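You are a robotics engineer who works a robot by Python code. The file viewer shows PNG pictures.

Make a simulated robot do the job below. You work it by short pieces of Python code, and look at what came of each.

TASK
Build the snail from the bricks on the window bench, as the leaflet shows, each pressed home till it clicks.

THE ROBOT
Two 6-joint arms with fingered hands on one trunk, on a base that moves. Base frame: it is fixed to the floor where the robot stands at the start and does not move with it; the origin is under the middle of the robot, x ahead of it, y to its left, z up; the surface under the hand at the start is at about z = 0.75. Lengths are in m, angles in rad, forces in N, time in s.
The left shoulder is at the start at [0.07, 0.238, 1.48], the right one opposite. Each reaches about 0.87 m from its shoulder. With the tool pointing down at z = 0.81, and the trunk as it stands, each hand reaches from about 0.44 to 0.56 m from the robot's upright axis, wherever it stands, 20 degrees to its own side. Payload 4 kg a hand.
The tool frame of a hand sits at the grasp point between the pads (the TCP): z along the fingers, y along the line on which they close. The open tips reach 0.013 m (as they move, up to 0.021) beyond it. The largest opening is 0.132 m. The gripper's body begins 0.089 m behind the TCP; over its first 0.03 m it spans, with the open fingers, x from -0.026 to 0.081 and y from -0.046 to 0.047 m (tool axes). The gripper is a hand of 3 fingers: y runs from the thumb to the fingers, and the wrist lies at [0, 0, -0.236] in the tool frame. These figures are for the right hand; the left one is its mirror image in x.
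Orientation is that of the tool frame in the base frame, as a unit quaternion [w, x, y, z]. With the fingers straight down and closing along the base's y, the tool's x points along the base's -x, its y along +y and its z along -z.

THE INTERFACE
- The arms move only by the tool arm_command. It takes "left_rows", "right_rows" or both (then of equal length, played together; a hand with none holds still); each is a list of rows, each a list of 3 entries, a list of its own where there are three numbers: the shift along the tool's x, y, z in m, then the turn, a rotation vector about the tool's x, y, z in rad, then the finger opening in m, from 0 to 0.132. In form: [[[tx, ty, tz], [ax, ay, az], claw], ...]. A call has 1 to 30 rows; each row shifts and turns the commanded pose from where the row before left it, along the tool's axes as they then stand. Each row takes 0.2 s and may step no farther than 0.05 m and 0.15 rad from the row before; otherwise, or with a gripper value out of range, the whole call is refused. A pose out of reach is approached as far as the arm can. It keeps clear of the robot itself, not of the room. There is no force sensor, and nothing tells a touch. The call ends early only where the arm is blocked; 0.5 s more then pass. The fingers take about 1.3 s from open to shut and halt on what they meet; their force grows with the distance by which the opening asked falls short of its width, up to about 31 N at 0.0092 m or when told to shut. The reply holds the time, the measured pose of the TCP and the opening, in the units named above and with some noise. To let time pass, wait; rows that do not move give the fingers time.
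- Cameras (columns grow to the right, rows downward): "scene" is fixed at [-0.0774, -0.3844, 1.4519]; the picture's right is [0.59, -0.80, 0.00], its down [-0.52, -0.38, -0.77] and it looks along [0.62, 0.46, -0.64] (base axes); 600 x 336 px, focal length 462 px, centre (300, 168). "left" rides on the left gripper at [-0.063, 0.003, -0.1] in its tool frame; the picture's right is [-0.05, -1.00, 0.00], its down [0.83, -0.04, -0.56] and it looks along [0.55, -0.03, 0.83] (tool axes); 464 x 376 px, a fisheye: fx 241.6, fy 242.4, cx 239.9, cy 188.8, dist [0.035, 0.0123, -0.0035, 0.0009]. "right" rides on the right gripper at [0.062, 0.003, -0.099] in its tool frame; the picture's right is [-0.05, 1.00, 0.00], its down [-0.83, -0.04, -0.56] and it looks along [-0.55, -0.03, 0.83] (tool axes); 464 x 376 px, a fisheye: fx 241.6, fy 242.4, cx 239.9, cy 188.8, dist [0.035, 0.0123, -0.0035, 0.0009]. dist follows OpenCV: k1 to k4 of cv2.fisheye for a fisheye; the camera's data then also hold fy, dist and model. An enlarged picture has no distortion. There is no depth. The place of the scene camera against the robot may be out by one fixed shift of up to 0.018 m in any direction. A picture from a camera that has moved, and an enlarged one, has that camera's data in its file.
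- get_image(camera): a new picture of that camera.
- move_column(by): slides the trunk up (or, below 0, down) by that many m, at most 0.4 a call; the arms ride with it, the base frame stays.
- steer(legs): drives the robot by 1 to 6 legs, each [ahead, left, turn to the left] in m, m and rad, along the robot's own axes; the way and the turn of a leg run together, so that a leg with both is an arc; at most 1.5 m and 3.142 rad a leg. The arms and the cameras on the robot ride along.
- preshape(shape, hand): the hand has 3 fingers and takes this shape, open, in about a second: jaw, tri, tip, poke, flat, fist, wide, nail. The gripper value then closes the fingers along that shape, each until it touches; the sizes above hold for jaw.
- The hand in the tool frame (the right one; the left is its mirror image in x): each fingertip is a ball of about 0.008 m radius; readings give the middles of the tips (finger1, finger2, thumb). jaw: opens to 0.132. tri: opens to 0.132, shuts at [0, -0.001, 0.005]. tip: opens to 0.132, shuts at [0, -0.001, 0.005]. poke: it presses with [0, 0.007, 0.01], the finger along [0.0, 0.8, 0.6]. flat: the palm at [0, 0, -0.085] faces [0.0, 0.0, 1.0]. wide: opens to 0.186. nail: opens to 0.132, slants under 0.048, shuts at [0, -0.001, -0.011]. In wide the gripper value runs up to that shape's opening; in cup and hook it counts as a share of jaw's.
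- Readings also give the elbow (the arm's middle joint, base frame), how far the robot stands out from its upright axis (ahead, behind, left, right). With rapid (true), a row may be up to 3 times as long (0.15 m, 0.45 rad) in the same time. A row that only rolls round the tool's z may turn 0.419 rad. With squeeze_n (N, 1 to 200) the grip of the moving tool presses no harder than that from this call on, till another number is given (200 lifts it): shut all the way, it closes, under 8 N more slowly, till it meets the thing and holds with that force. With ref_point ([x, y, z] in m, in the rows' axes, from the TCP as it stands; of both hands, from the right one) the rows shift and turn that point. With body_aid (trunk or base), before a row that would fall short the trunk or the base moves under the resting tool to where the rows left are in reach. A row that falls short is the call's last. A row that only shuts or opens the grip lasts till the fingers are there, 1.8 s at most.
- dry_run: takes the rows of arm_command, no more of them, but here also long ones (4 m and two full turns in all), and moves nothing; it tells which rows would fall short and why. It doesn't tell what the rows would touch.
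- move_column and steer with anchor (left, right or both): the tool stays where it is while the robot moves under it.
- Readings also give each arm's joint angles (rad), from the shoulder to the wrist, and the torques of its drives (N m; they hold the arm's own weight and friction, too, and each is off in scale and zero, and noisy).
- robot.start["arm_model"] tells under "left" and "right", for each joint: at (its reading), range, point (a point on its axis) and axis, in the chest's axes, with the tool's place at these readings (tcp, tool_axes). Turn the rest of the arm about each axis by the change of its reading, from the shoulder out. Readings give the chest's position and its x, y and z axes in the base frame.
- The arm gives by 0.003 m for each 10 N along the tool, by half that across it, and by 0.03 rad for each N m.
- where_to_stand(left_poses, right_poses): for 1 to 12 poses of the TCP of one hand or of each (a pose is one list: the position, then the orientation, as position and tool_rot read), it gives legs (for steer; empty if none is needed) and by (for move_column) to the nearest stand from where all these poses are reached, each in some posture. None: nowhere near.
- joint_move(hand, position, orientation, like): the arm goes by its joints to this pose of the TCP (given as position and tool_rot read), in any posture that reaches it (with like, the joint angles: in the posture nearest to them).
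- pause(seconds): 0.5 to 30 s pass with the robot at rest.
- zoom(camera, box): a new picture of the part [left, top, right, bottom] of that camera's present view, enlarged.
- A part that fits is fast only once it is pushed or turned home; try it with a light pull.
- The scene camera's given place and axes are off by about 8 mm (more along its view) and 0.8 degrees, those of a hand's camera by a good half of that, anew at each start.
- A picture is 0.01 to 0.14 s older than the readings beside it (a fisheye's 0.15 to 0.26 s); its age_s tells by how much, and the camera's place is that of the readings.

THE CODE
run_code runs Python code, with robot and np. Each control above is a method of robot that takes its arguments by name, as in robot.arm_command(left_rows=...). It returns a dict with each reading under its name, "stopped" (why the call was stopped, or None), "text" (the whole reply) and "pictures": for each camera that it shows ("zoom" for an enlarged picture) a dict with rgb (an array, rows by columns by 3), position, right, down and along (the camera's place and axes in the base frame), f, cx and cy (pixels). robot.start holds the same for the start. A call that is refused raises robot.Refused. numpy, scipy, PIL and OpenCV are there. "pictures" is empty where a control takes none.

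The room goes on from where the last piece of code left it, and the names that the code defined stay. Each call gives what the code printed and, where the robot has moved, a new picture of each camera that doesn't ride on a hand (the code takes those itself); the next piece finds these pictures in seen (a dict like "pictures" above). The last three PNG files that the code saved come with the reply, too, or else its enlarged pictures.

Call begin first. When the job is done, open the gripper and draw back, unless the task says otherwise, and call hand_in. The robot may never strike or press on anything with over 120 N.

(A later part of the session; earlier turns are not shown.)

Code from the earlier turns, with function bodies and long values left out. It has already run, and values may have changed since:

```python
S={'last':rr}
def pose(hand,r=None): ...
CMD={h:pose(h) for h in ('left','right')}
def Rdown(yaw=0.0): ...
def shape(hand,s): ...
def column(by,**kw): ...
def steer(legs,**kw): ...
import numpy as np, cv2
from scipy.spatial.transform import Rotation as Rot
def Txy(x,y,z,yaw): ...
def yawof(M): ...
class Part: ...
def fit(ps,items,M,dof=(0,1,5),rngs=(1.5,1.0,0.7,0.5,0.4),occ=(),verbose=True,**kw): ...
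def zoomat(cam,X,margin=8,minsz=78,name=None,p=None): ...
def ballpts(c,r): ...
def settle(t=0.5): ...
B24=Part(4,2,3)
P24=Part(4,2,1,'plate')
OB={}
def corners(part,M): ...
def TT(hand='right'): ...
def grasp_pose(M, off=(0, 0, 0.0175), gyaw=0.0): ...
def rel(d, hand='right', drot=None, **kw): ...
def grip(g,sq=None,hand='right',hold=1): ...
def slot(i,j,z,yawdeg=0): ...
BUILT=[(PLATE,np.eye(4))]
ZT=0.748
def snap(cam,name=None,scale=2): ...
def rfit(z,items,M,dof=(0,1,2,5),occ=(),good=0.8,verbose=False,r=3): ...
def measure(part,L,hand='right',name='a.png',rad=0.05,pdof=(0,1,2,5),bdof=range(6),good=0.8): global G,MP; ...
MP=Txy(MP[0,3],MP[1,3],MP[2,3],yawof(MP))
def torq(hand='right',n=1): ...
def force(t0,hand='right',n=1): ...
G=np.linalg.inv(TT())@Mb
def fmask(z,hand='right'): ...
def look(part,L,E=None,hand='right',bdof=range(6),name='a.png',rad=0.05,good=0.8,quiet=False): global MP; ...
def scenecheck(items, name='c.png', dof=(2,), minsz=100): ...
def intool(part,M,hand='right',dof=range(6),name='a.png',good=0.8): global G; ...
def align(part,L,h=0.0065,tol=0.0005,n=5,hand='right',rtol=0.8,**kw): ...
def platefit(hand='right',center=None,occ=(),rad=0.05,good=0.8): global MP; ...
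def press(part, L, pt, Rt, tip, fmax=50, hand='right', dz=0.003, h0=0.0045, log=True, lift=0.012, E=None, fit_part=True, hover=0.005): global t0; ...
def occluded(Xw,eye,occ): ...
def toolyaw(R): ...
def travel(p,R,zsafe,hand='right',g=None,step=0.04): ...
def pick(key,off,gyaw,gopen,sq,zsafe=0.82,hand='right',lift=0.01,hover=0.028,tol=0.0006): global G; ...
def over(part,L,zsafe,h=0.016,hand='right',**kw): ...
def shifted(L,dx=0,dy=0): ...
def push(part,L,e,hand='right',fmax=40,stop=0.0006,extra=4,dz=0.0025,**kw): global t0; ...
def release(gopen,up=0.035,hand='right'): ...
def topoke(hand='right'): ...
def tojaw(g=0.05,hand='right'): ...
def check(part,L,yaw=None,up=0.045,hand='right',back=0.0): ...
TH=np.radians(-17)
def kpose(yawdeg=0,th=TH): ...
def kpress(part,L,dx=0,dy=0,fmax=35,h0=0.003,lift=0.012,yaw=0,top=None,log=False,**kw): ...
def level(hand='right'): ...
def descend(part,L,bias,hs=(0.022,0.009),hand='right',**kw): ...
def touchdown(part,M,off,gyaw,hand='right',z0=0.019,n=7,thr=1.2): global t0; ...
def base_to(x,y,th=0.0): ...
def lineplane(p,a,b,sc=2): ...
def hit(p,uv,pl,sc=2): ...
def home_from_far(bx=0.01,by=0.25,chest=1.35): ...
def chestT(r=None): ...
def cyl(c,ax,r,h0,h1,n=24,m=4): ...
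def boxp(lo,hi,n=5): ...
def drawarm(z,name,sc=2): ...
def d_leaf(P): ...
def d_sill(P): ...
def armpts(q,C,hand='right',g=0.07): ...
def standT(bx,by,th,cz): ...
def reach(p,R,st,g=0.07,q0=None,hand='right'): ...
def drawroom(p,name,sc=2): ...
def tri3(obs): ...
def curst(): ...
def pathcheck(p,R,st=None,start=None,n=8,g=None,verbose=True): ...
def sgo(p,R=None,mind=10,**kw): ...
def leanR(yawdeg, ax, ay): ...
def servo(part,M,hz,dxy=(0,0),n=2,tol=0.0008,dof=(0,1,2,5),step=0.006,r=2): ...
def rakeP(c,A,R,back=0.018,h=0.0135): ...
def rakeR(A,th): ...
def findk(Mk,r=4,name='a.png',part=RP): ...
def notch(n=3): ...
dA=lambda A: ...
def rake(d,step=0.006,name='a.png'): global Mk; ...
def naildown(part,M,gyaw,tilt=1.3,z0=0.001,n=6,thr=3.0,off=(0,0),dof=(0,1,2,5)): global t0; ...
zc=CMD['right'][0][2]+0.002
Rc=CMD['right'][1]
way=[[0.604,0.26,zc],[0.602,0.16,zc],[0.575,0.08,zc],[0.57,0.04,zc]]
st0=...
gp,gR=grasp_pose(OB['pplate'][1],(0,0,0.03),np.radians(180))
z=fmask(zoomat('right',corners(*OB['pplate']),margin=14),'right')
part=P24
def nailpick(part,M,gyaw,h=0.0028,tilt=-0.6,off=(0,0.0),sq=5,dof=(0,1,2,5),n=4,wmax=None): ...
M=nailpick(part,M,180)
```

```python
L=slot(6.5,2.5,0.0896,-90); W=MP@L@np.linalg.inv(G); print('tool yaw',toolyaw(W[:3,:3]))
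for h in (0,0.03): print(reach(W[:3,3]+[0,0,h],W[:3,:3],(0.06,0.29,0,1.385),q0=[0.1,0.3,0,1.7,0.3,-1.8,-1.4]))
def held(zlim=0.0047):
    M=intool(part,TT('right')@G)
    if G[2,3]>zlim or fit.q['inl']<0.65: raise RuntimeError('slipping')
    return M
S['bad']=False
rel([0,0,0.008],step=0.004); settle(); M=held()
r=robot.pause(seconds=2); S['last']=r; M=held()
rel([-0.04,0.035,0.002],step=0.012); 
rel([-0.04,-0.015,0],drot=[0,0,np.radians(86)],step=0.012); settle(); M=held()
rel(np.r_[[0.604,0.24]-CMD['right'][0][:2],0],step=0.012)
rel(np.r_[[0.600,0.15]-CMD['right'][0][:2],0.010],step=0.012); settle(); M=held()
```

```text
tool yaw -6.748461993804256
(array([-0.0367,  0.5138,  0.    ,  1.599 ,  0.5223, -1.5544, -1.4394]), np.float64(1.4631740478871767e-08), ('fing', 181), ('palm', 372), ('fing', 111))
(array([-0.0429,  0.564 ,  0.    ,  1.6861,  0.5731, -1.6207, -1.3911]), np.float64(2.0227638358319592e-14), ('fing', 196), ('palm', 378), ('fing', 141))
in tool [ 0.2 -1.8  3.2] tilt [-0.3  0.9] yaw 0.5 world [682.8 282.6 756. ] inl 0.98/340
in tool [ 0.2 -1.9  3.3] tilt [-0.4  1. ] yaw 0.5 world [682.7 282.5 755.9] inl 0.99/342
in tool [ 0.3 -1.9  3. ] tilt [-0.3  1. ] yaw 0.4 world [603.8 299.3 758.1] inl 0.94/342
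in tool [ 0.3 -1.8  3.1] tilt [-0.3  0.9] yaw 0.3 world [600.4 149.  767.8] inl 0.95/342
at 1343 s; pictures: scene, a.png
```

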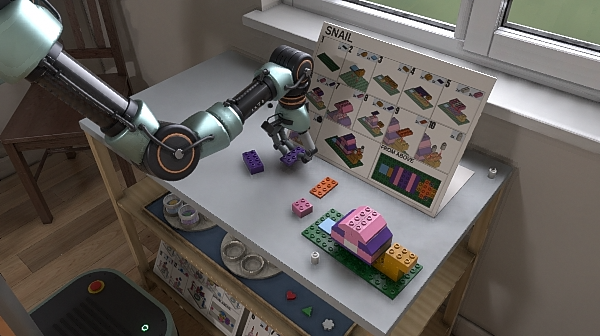

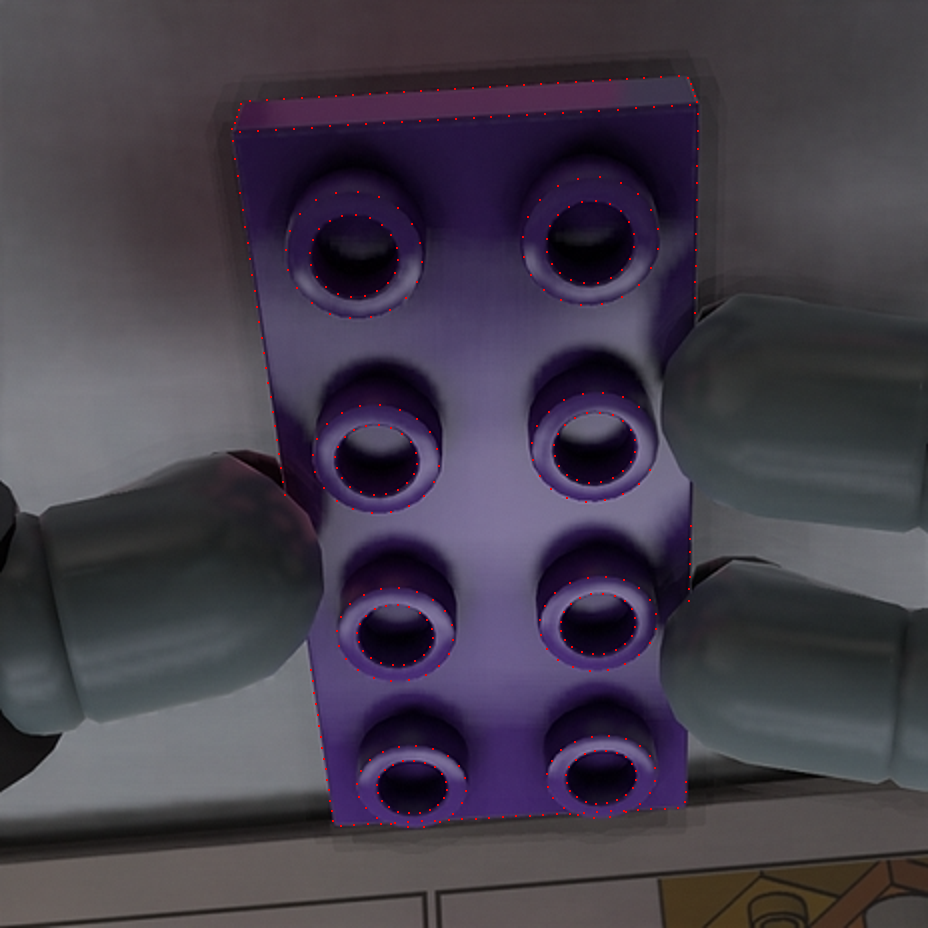

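```python
base_to(0.062,0.30,0.0); M=held()
column(1.375-S['last']['chest position'][2]); M=held()
e,rv=over(part,L,0.865,h=0.014)
if G[2,3]<0.0047: e,rv=align(part,L,h=0.0058,n=3,tol=0.0005)
```

```text
base [0.0651, 0.3057, 0.007] stopped None R [0.5833, -0.084, 0.7707] L [0.4253, 0.5632, 1.2999] out [0.556, 0.27, 0.397, 0.463]
in tool [ 0.3 -1.8  3.2] tilt [-0.2  1. ] yaw 0.3 world [582.8 -85.8 767.5] inl 0.91/341
chest [0.0665, 0.3021, 1.3739] stopped None R [0.5821, -0.0838, 0.9031] L [0.4267, 0.5618, 1.4326]
in tool [ 0.2 -1.8  3.3] tilt [-0.2  0.8] yaw 0.3 world [581.7 -85.5 899.8] inl 0.94/342
tool yaw -7.0 [ 0.4653 -0.1165  0.8401]
err [-0.25  4.09 14.84] rot [-0.37  0.3  -0.07] | inl 0.93/683 0.83/1401 | plate [ 464.5 -117.4  747.4] -97.14 | G [ 0.3 -1.9  3.1]
err [ 0.31 -0.51  5.61] rot [-0.02 -0.   -0.08] | inl 0.92/683 0.82/1361 | plate [ 464.  -117.2  748.6] -97.35 | G [ 0.2 -1.8  3.2]
err [0.69 0.53 5.75] rot [-0.05 -0.09 -0.09] | inl 0.92/684 0.84/1336 | plate [ 461.7 -118.1  747. ] -97.35 | G [ 0.2 -1.9  3.2]
err [ 0.09 -0.74  5.63] rot [-0.02 -0.04 -0.07] | inl 0.92/683 0.82/1400 | plate [ 463.6 -117.5  747.8] -97.36 | G [ 0.2 -1.8  3.2]
at 1353 s; pictures: scene, a.png
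```

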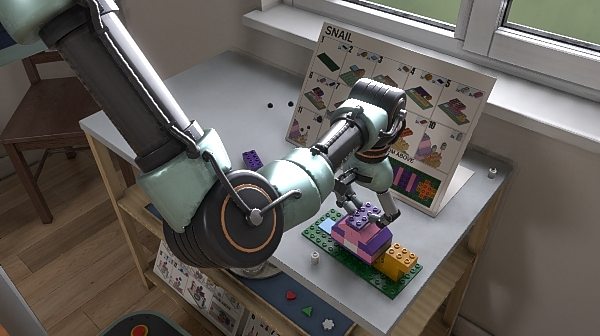

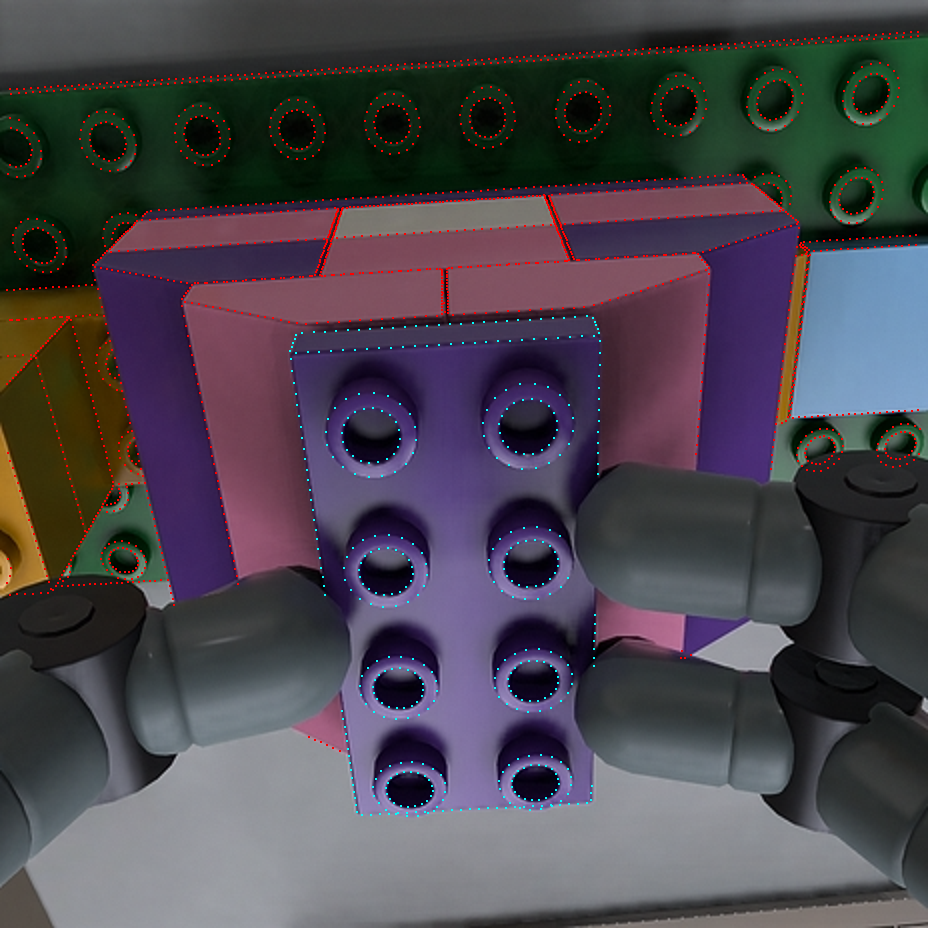

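```python
e,rv=push(part,L,e,fmax=4.5,stop=0.0008,extra=3,dz=0.0015)
if np.abs(e[:2]).max()<0.0006 and e[2]<0.0042:
    release(0.046,up=0.03)
    e,rv=look(part,L)
```

```text
err [-0.11 -0.09  3.98] rot [ 0.19 -1.26 -0.07] | inl 0.92/688 0.82/1353 | plate [ 462.6 -118.1  748. ] -97.38 | G [ 0.1 -1.3  3.5]
     F [ 0.7 -0.5  1.1]
err [-0.15  0.01  3.76] rot [ 0.19 -1.24  0.  ] | inl 0.92/689 0.82/1371 | plate [ 462.5 -118.   748. ] -97.43 | G [ 0.1 -1.3  3.4]
     F [ 0.9 -0.5  5.4]
     unloaded F [0.9 0.3 0.4]
grip 0.0476 [[11.6, 30.3, -10.8], [-12.0, 31.1, -11.1], [-0.1, -31.5, -11.8]]
look [-0.19 -0.1   3.74] rot [-0.03 -0.77  0.14] | inl 0.95/738 0.86/1416 | plate [ 463.4 -117.1  747.9] -97.45
at 1361 s; pictures: scene, a.png
```

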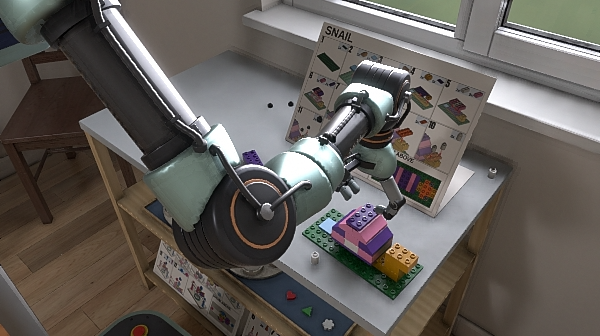

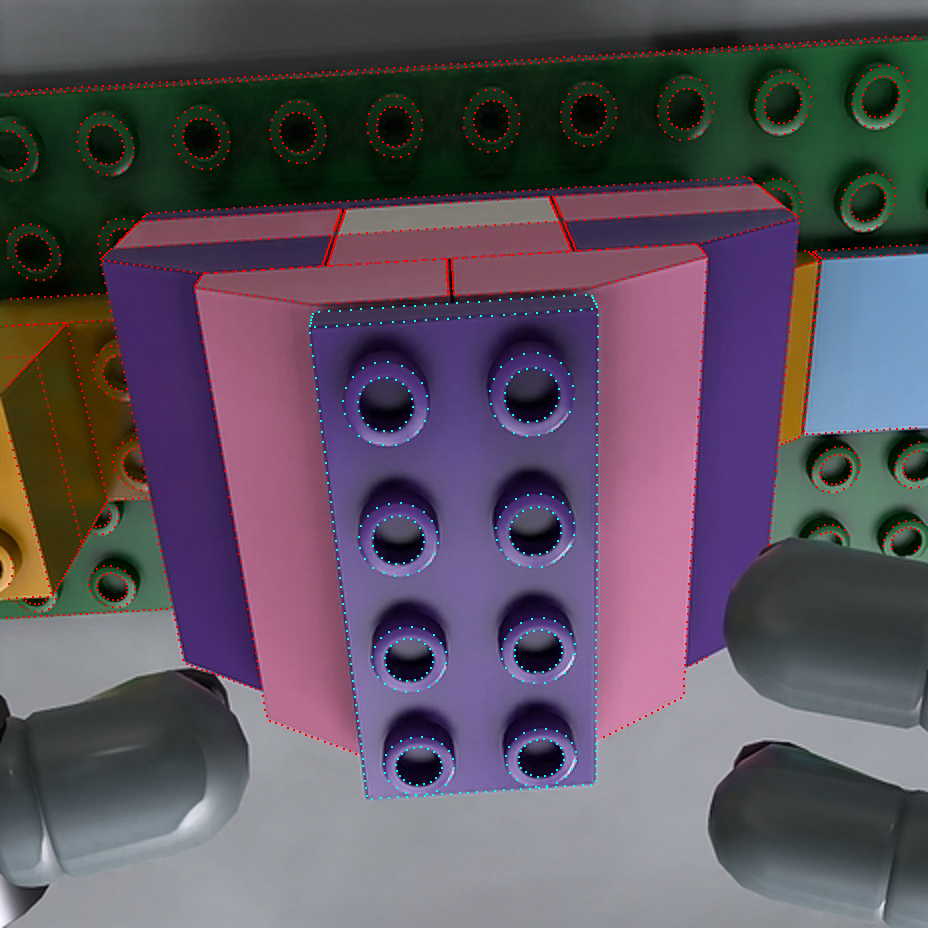

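```python
print(np.degrees(TH))
sgo((MP@L)[:3,3]+[0,0,0.06],Rdown(np.radians(-50)))
base_to(0.0,0.25,0.0) if False else None
r=steer([[-0.06,-0.05,0]],anchor='right')
sgo(None,Rdown(yawof(MP)))
topoke()
Rt,tip=kpose(0); sgo((MP@L)[:3,3]+[0,0,0.04]-Rt@tip,Rt)
z=zoomat('scene',ballpts((MP@L)[:3,3]+[0,0,0.04],0.06),name='c.png'); p=snap('right','b.png')
```

```text
-17.0
path {'err': 0, 'leaf': ('fing', 187), 'sill': ('fing', 372), 'table': ('fing', 149)} q [-0.08  0.71  0.    1.78  0.71 -1.66 -0.55]
base [0.0025, 0.2481, 0.005] stopped None R [0.4634, -0.1185, 0.8981] L [0.3635, 0.5113, 1.4319] out [0.531, 0.256, 0.398, 0.434]
path {'err': 0, 'leaf': ('fing', 184), 'sill': ('fing', 368), 'table': ('fing', 170)} q [ 0.16  0.4   0.    1.65  0.41 -1.81  0.17]
poke [[11.6, 15.6, -19.9], [-12.1, 15.4, -19.9], [0.1, 26.2, -15.0]]
path {'err': 0, 'leaf': ('fing', 192), 'sill': ('fing', 380), 'table': ('fing', 127)} q [-0.09  0.44  0.    1.81  0.37 -1.41  0.24]
at 1372 s; pictures: scene, c.png, b.png
```

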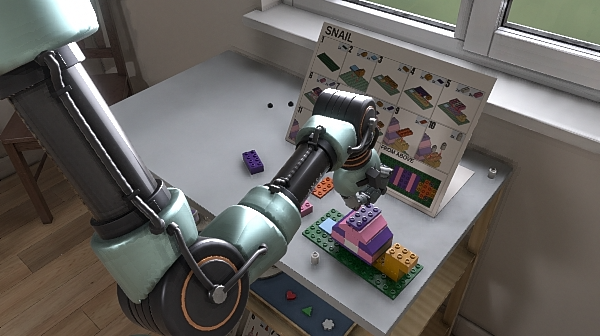

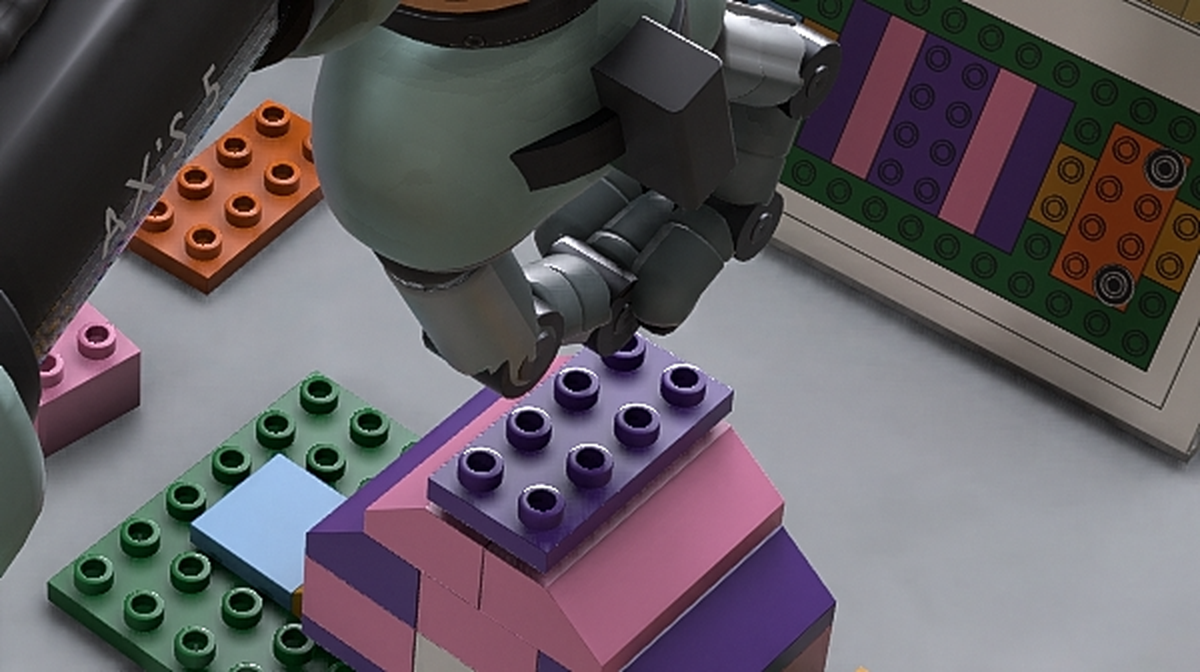

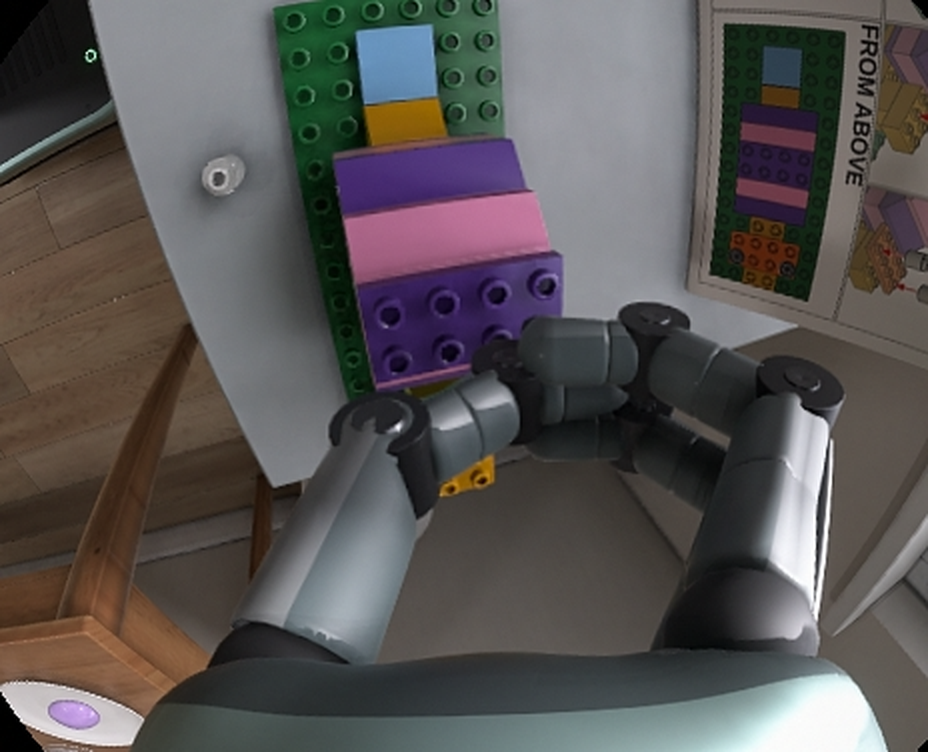

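```python
h=kpress(part,L,0,0,fmax=34,h0=0.0037,lift=0.05,log=True)
level(); tojaw(0.074)
e,rv=check(part,L)
z=scenecheck([(part,L)],dof=(2,3,4))
```

```text
F [ 0.9 -0.1 -1.4] tip [-0.22  0.19  2.92] tilt [ 0.  -0.4 -0.1] inl 0.70
   F [ 0.3 -1.4  3.5] tip [-0.7  -0.17  1.52] tilt [ 0.  -0.4 -0.1] inl 0.72
   F [ 0.8 -0.7  9.2] tip [-1.77 -0.03  2.26] tilt [-0.   0.4  0.2] inl 0.76
   F [-0.7 -1.4 15.6] tip [-1.83 -0.01  1.95] tilt [-0.1  0.1 -0.1] inl 0.76
   F [-1.7 -0.4 18.9] tip [-2.08  0.04  0.58] tilt [-0.1  0.1 -0.1] inl 0.78
   F [-1.4 -0.2 21.6] tip [-1.93  0.22 -0.61] tilt [0.2 0.4 0.2] inl 0.77
   F [-1.8  0.  25.4] tip [-1.44  0.22 -1.37] tilt [0.4 0.3 0.1] inl 0.75
   F [-1.7  0.3 30.2] tip [-1.44  0.29 -1.62] tilt [-0.2 -0.  -0.4] inl 0.76
   F [-1.3 -1.8 34.1] tip [-1.15  0.23 -1.98] tilt [ 0.1  0.2 -0.1] inl 0.77
press at 0 0 -1N:2.9 4N:1.5 9N:2.3 16N:1.9 19N:0.6 22N:-0.6 25N:-1.4 30N:-1.6 34N:-2.0
grip 0.0734 [[11.8, 44.0, 4.4], [-12.4, 44.3, 4.7], [0.8, -46.2, 4.4]]
look [-0.  -0.   0.2] rot [-0.16 -0.07 -0.  ] | inl 0.99/770 0.82/1066 | plate [ 465.9 -117.9  747.6] -97.42
scene plate [ 464.9 -117.5  747.6] inl 0.61
   scene: height 0.43 tilt [0.02 0.05 0.  ] inl 0.69/403
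at 1392 s; pictures: scene, a.png, c.png
```

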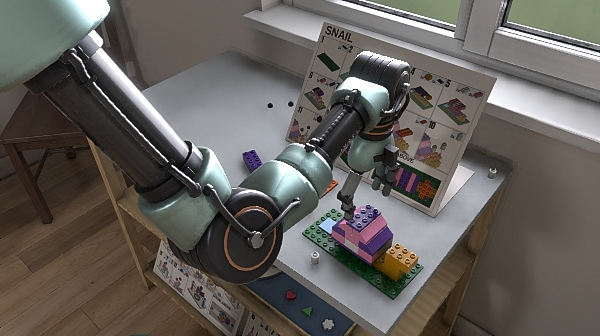

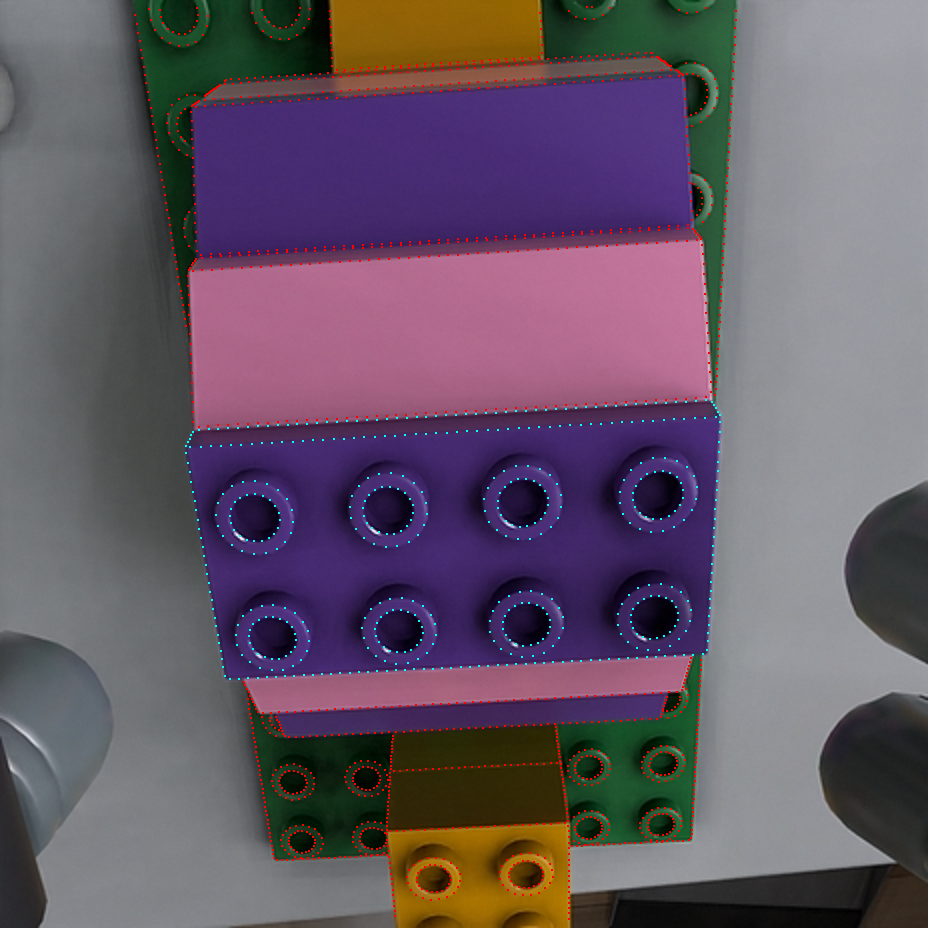

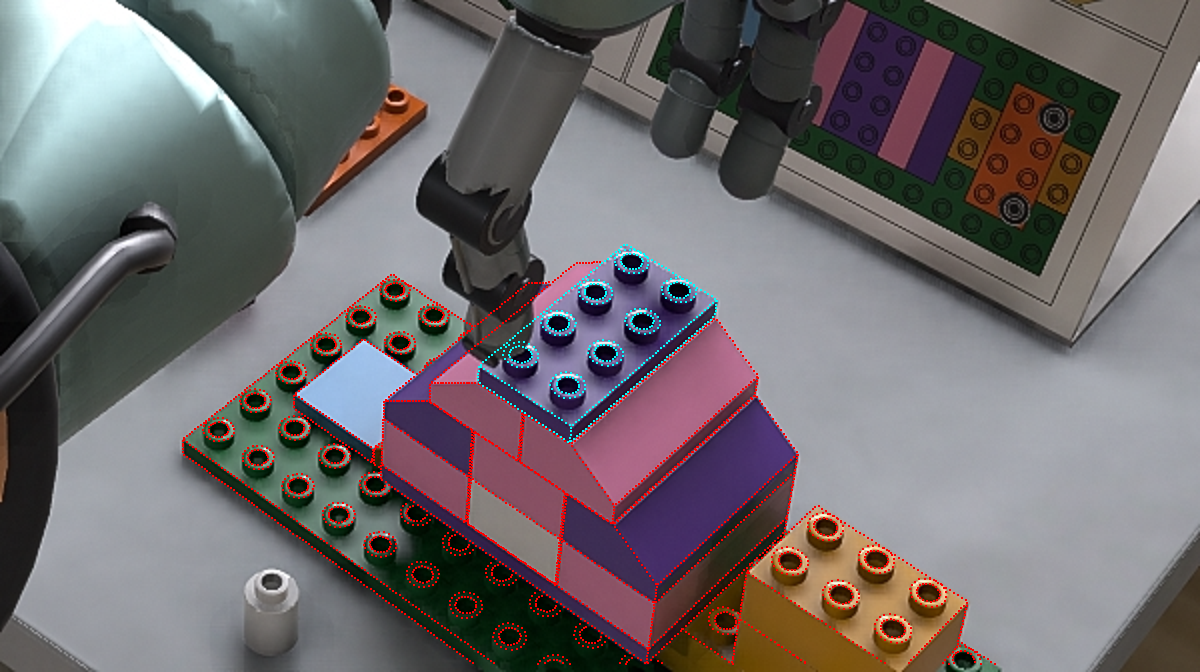

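```python
sgo(pose('right')[0]+[0.03,0.05,0.03])
z=zoomat('scene',corners(part,MP@L)-[0,0,0.01],minsz=52,margin=2,name='c.png')
for k in range(3): z=scenecheck([(part,L)],dof=(2,3,4),name=None,minsz=70)
```

```text
path {'err': 0, 'leaf': ('fing', 160), 'sill': ('fing', 328), 'table': ('fing', 163)} q [ 0.28  0.23  0.    1.61  0.24 -1.89  0.14]
scene plate [ 464.8 -117.6  747.6] inl 0.77
   scene: height 0.30 tilt [-0.02  0.09  0.  ] inl 0.91/403
scene plate [ 464.8 -117.6  747.6] inl 0.78
   scene: height 0.30 tilt [-0.01  0.08  0.  ] inl 0.91/403
scene plate [ 464.8 -117.6  747.6] inl 0.77
   scene: height 0.30 tilt [-0.02  0.09  0.  ] inl 0.91/403
at 1394 s; pictures: scene, c.png
```

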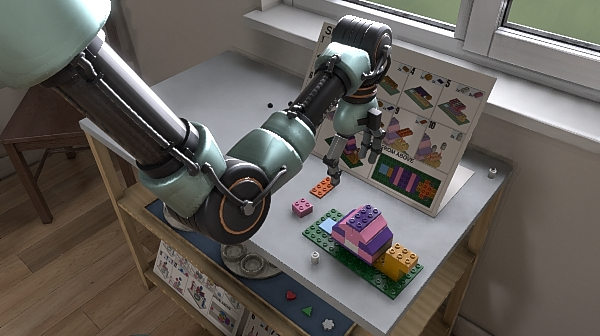

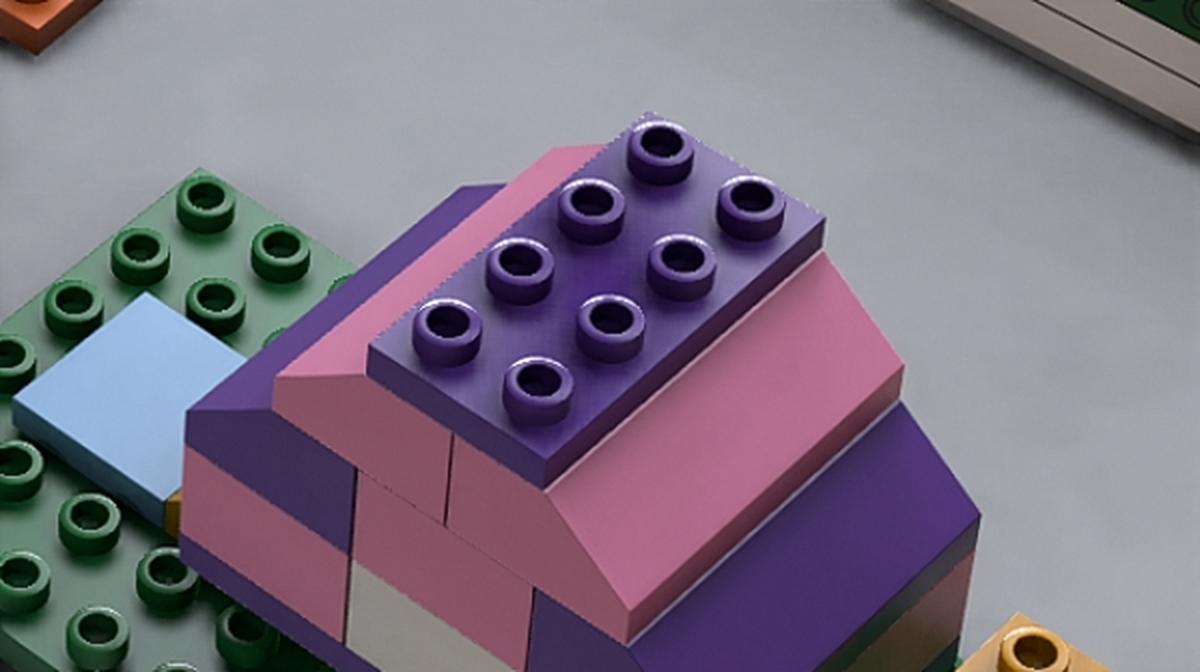

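```python
BUILT.append((part,L))
sgo([0.54,0.03,0.88],Rdown(np.radians(-10)))
r=steer([[0.03,-0.02,0]],anchor='right')
column(1.31-S['last']['chest position'][2])
r=shape('right','nail'); grip(0.044,5); settle()
part=P24
gp,gR=grasp_pose(OB['oplate'][1],(0,0,0.03),0.0)
sgo(gp,gR); pathcheck(gp-[0,0,0.028],gR,g=0.07)
z=fmask(zoomat('right',corners(*OB['oplate']),margin=14),'right'); M=rfit(z,P24,OB['oplate'][1],r=6); print(M[:3,3],np.degrees(yawof(M)),fit.q['inl'])
M=nailpick(part,M,0)
S['bad']=False
rel([0,0,0.008],step=0.004); settle(); M=held()
r=robot.pause(seconds=2); S['last']=r; M=held(); print(r['right_grip_width'])
L=slot(11.5,2.5,0.064,90); W=MP@L@np.linalg.inv(G); print('tool yaw',toolyaw(W[:3,:3]))
for h in (0,0.06): print(reach(W[:3,3]+[0,0,h],W[:3,:3],curst(),q0=[0.1,0.3,0,1.7,0.3,-1.8,-1.4]))
```

```text
path {'err': 0, 'leaf': ('fing', 136), 'sill': ('fing', 311), 'table': ('fing', 152)} q [ 0.4  -0.05  0.    1.34 -0.05 -1.75 -1.38]
base [0.0336, 0.2314, 0.007] stopped None R [0.5396, 0.0301, 0.879] L [0.396, 0.4923, 1.4319] out [0.543, 0.265, 0.398, 0.297]
chest [0.0365, 0.232, 1.31] stopped None R [0.5391, 0.0314, 0.815] L [0.3957, 0.4927, 1.3685]
grip 0.0454 [[11.8, 28.2, -10.6], [-12.3, 28.1, -10.6], [0.4, -31.8, -11.3]]
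path {'err': 0, 'leaf': ('fing', 72), 'sill': ('palm', 274), 'table': ('fing', 50)} q [ 0.39 -0.1   0.    1.23 -0.09 -1.63 -1.45]
path {'err': 0, 'leaf': ('fing', 58), 'sill': ('palm', 274), 'table': ('fing', 22)} q [ 0.4  -0.09  0.    1.13 -0.09 -1.53 -1.44]
[0.5683 0.0395 0.7472] -4.659984547612496 0.962059620596206
   to go [  0.6  -2.9 -21.8]
in tool [0.8 0.8 8.2] tilt [0.  0.1] yaw -179.8 world [569.1  39.1 748.3] inl 0.98/369
   to go [-0.7  0.9 -5.4]
in tool [-0.7  0.7  3.4] tilt [0.  0.8] yaw -179.8 world [569.1  39.8 747.1] inl 0.98/369
   to go [ 0.7  0.7 -0.6]
in tool [0.4 0.5 2.4] tilt [-0.1  0.7] yaw 179.7 world [568.5  40.8 748.7] inl 0.97/369
   to go [-0.3  0.6  0.4]
grip 0.0246 [[11.8, 19.8, -10.9], [-12.0, 19.9, -11.2], [0.0, -22.9, -11.8]]
width 0.024
in tool [ 0.4 -1.2  2.9] tilt [-0.2  0.7] yaw 179.6 world [569.4  37.9 748.5] inl 0.97/345
in tool [ 0.4 -1.4  3.3] tilt [-0.2  0.4] yaw 179.9 world [569.4  38.3 755.4] inl 0.94/346
in tool [ 0.4 -1.4  3.3] tilt [-0.2  0.4] yaw 179.9 world [569.4  38.3 755.4] inl 0.95/346
0.0238
tool yaw -7.5481620537455
(array([ 0.0113,  0.6282,  0.    ,  1.6475,  0.6373, -1.6433, -1.3855]), np.float64(1.0501682150344522e-14), ('fing', 169), ('palm', 373), ('fing', 86))
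(array([ 0.0257,  0.7423,  0.    ,  1.7825,  0.7645, -1.7502, -1.285 ]), np.float64(6.106407954145854e-10), ('fing', 200), ('palm', 383), ('fing', 146))
at 1416 s; pictures: scene, a.png
```

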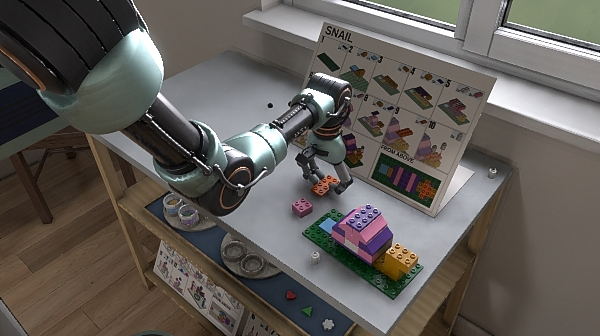

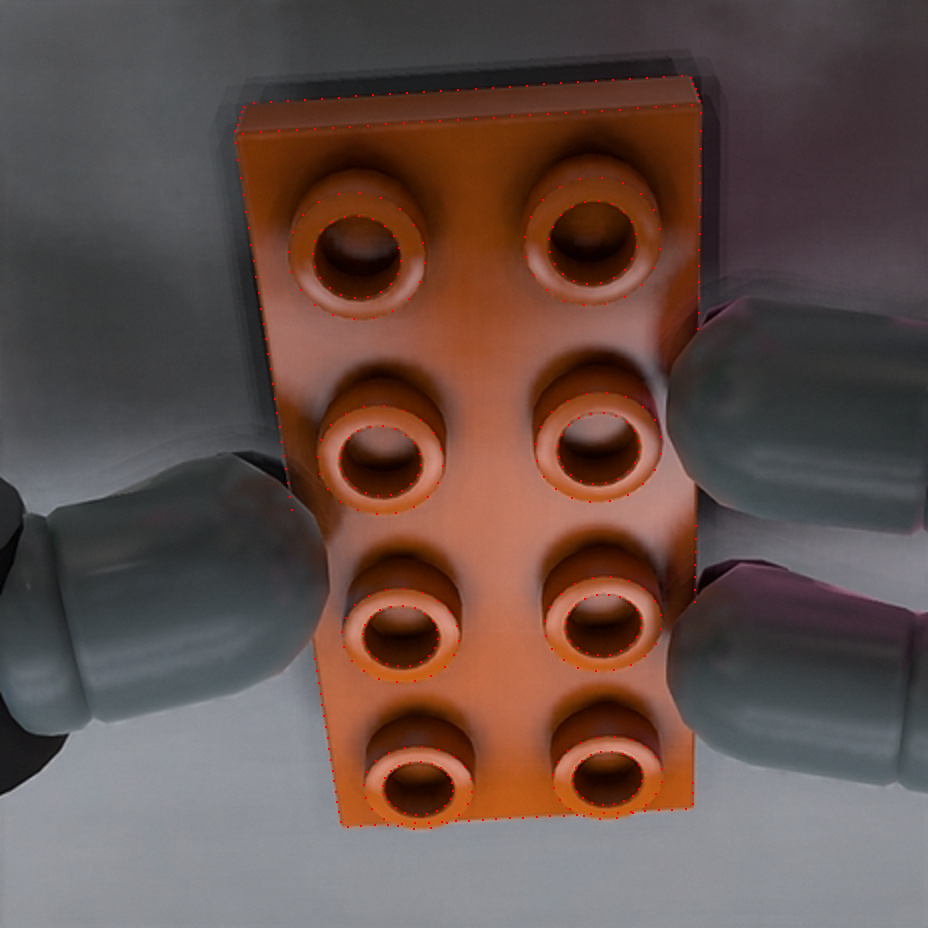

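```python
rel([0,-0.02,0.045],step=0.012)
sgo([0.565,-0.20,0.845],W[:3,:3],step=0.02); M=held()
e,rv=over(part,L,0.84,h=0.024)
t0=torq(n=2)
e,rv=align(part,L,h=0.011,n=1); print(force(t0,n=2).round(1))
z=zoomat('scene',ballpts((MP@L)[:3,3]+[0,0.02,0.01],0.05),name='c.png')
```

```text
path {'err': 0, 'leaf': ('fing', 84), 'sill': ('palm', 269), 'table': ('fing', 80)} q [ 0.43  0.46  0.    1.26  0.42 -1.72 -1.57]
in tool [ 0.3 -1.6  3.5] tilt [-0.1 -1.6] yaw -179.8 world [ 561.8 -199.9  843.7] inl 0.96/346
tool yaw -7.3 [ 0.4561 -0.1956  0.815 ]
err [-1.76  2.23 23.61] rot [-0.39 -0.19 -0.32] | inl 0.92/692 0.86/890 | plate [ 463.6 -118.5  747.5] -97.25 | G [ 0.4 -1.6  3.3]
err [-0.34 -1.77 10.5 ] rot [ 0.02  0.41 -0.24] | inl 0.93/694 0.86/775 | plate [ 464.9 -117.2  746. ] -97.44 | G [ 0.4 -1.6  3.3]
[-0.2  0.1  0.6]
at 1426 s; pictures: scene, a.png, c.png
```

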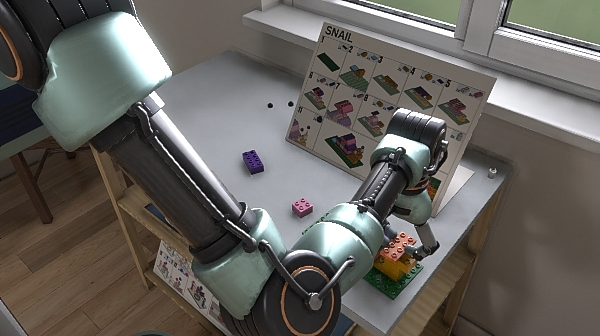

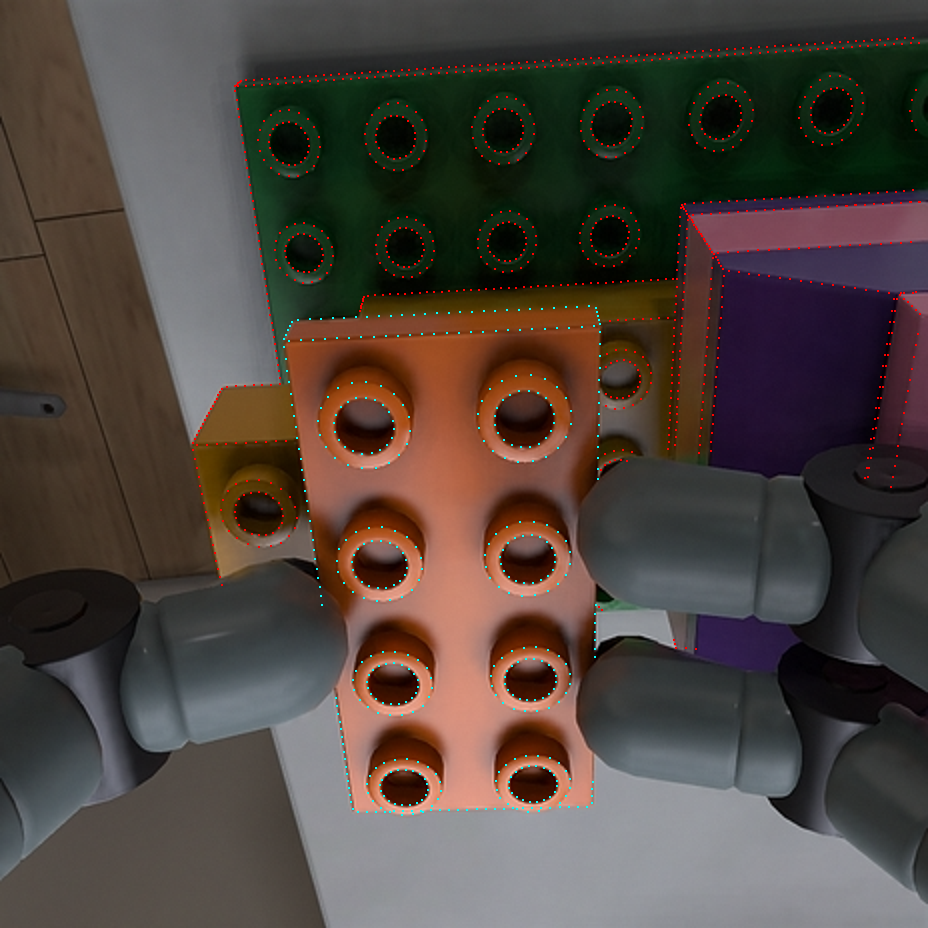

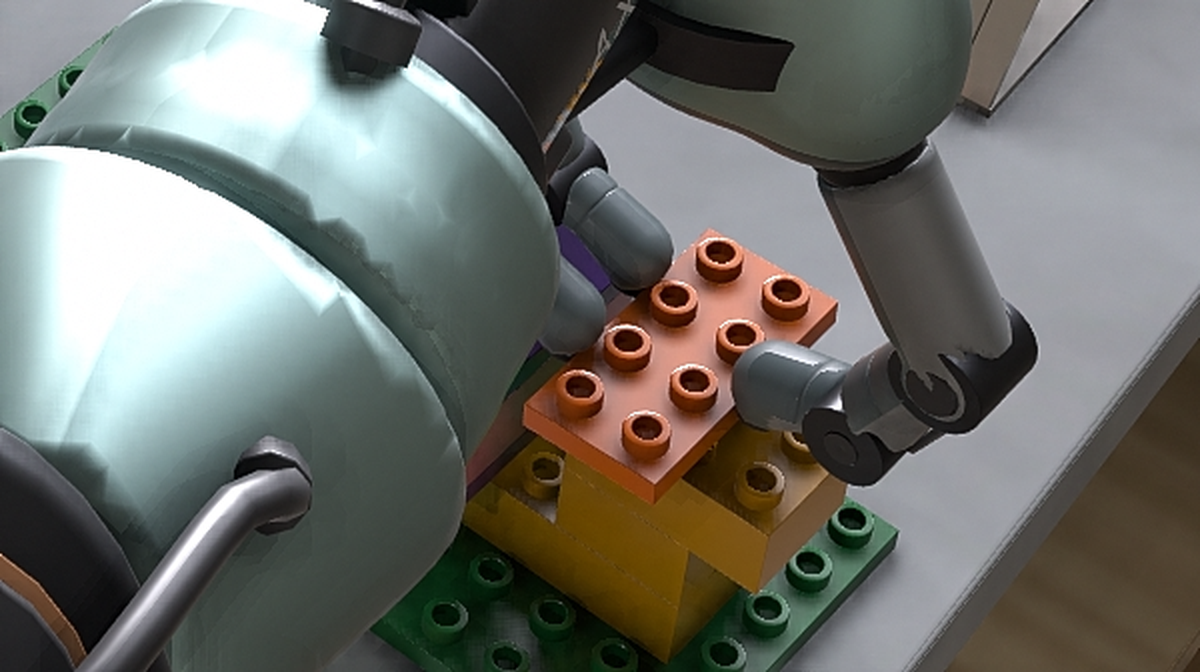

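```python
e,rv=align(part,L,h=0.0058,n=4,tol=0.0005); print(force(t0,n=2).round(1))
if not S['slip']:
    e,rv=push(part,L,e,fmax=3.0,stop=0.0008,extra=3,dz=0.001)
```

```text
err [-0.68  0.27  6.57] rot [ 0.84 -4.09  0.22] | inl 0.94/683 0.90/788 | plate [ 465.3 -118.2  747.2] -97.42 | G [ 0.2 -1.1  3. ]
SLIP?
[-0.3 -0.   0.9]
at 1428 s; pictures: scene, a.png
```

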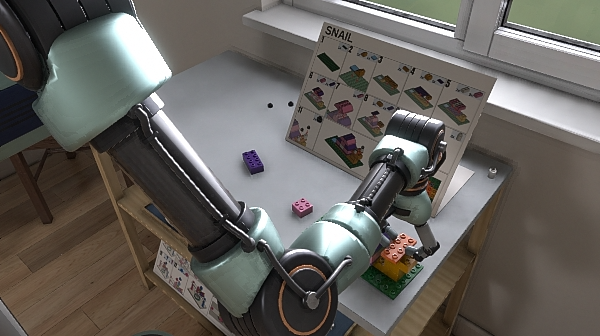

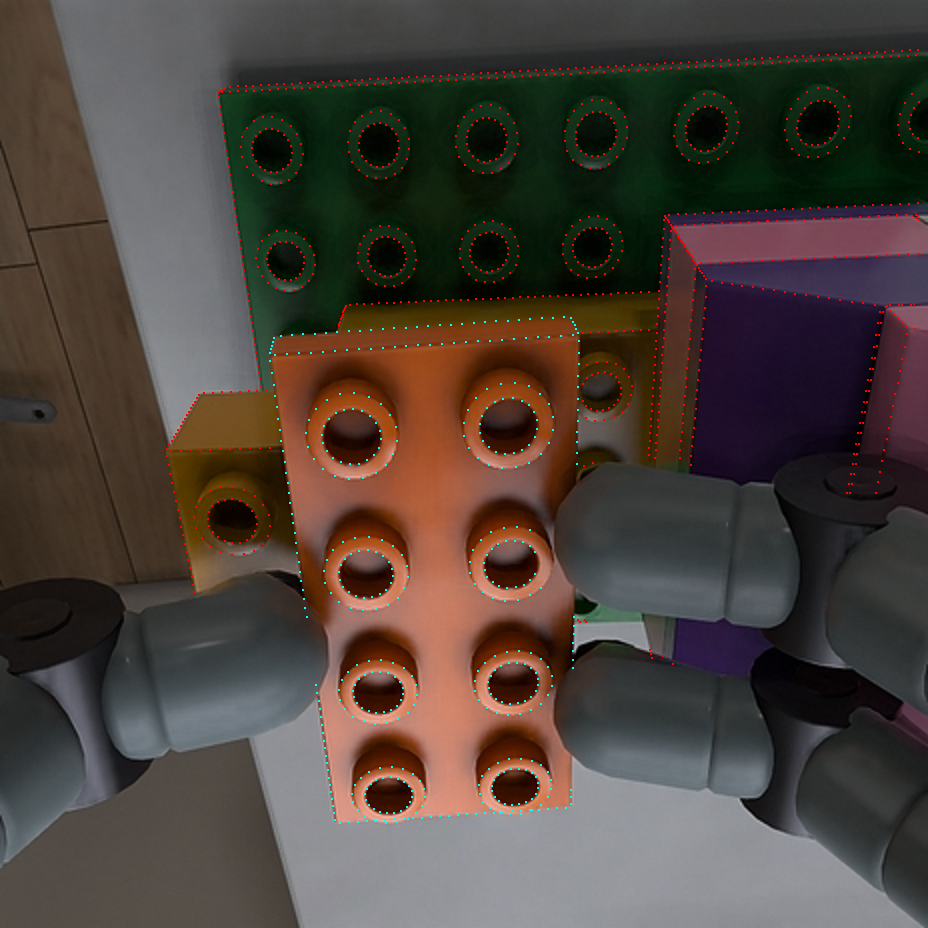

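```python
rel(-0.8*(MP[:3,:3]@np.r_[e[:2],0])+[0,0,-0.0008],step=0.004); settle(); e,rv=measure(part,L)
e,rv=push(part,L,e,fmax=3.0,stop=0.0008,extra=3,dz=0.001)
```

```text
err [0.52 0.4  6.45] rot [ 0.47 -2.65  0.24] | inl 0.94/685 0.87/775 | plate [ 464.2 -118.2  748. ] -97.42 | G [ 0.3 -1.4  3.1]
err [-0.15 -0.2   3.98] rot [ 0.25 -1.85  0.01] | inl 0.93/686 0.90/757 | plate [ 463.6 -117.1  747. ] -97.24 | G [ 0.3 -1.6  3. ]
     F [ 0.9 -1.   1.4]
err [-0.09 -0.18  3.6 ] rot [ 0.23 -1.48 -0.03] | inl 0.93/686 0.88/771 | plate [ 463.7 -117.1  747. ] -97.26 | G [ 0.3 -1.6  2.8]
     F [-0.1  0.6  4.3]
     unloaded F [-0.5 -1.3  3.1]
at 1432 s; pictures: scene, a.png
```

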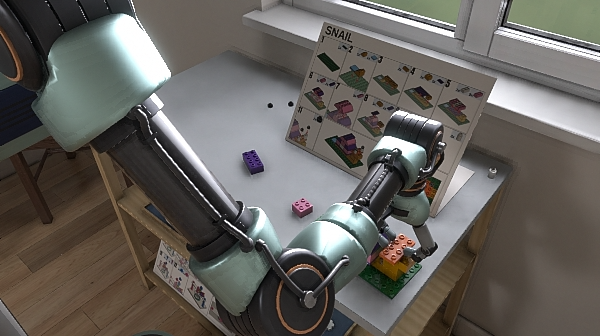

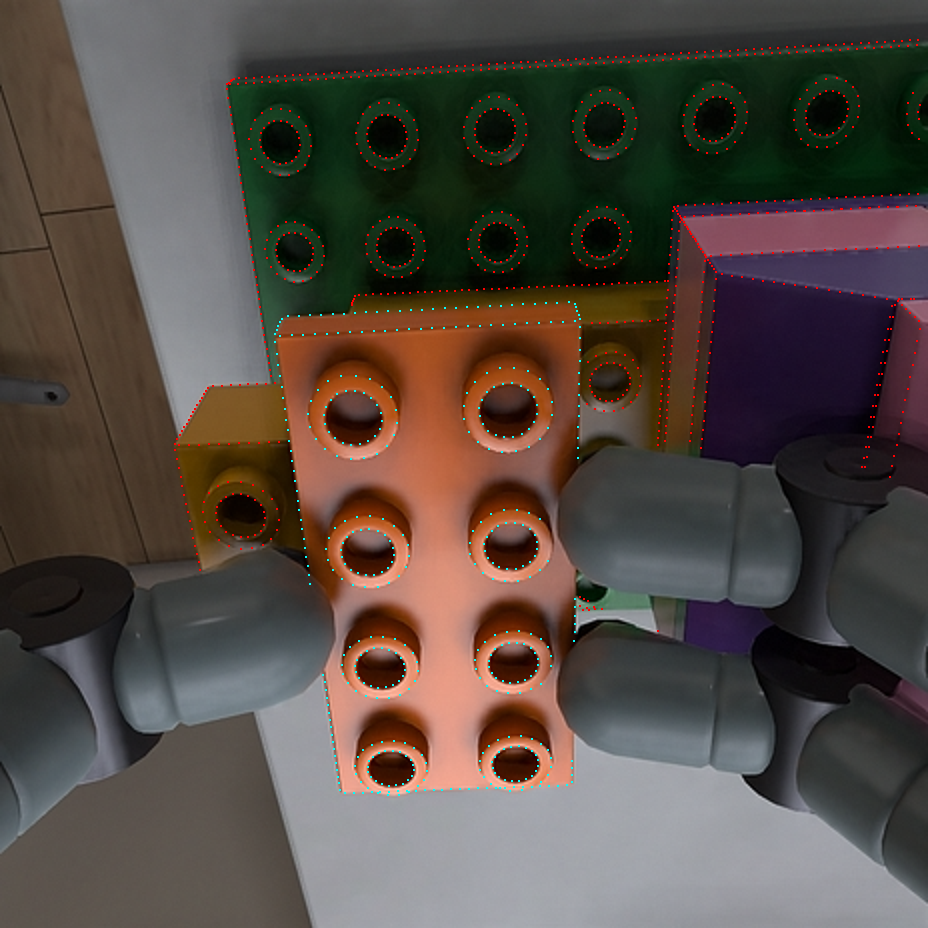

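```python
rel([0,0,0.0007]); 
release(0.031,up=0.05)
e,rv=look(part,L)
if np.abs(e[:2]).max()<0.0007:
    sgo((MP@L)[:3,3]+[0,-0.01,0.085],Rdown(np.radians(-50)))
    r=steer([[-0.03,-0.08,0]],anchor='right')
    column(1.36-S['last']['chest position'][2],anchor='right')
    sgo(None,Rdown(yawof(MP)))
    topoke()
    Rt,tip=kpose(0); sgo((MP@L)[:3,3]+[0,0,0.035]-Rt@tip,Rt)
    p=snap('right','b.png')
```

```text
grip 0.03 [[11.9, 22.6, -11.1], [-12.2, 21.8, -11.6], [0.1, -26.0, -11.4]]
look [-0.12 -0.23  3.54] rot [ 0.22 -1.27  0.  ] | inl 0.95/738 0.85/923 | plate [ 464.6 -114.   747.9] -97.41
path {'err': 0, 'leaf': ('fing', 193), 'sill': ('palm', 380), 'table': ('fing', 142)} q [ 0.03  0.81  0.    1.82  0.83 -1.77 -0.51]
base [0.0045, 0.1477, -0.0] stopped None R [0.4554, -0.202, 0.897] L [0.3673, 0.4131, 1.3675] out [0.518, 0.256, 0.397, 0.447]
chest [0.0065, 0.1524, 1.3592] stopped None R [0.4549, -0.2017, 0.8965] L [0.3655, 0.4139, 1.4178]
path {'err': 0, 'leaf': ('fing', 191), 'sill': ('fing', 378), 'table': ('fing', 168)} q [ 0.14  0.37  0.    1.73  0.38 -1.86  0.19]
poke [[12.0, 15.7, -19.5], [-12.6, 15.6, -20.2], [-0.1, 26.6, -15.9]]
path {'err': 0, 'leaf': ('fing', 180), 'sill': ('fing', 382), 'table': ('fing', 97)} q [-0.12  0.34  0.    1.81  0.28 -1.4   0.21]
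at 1449 s; pictures: scene, a.png, b.png
```

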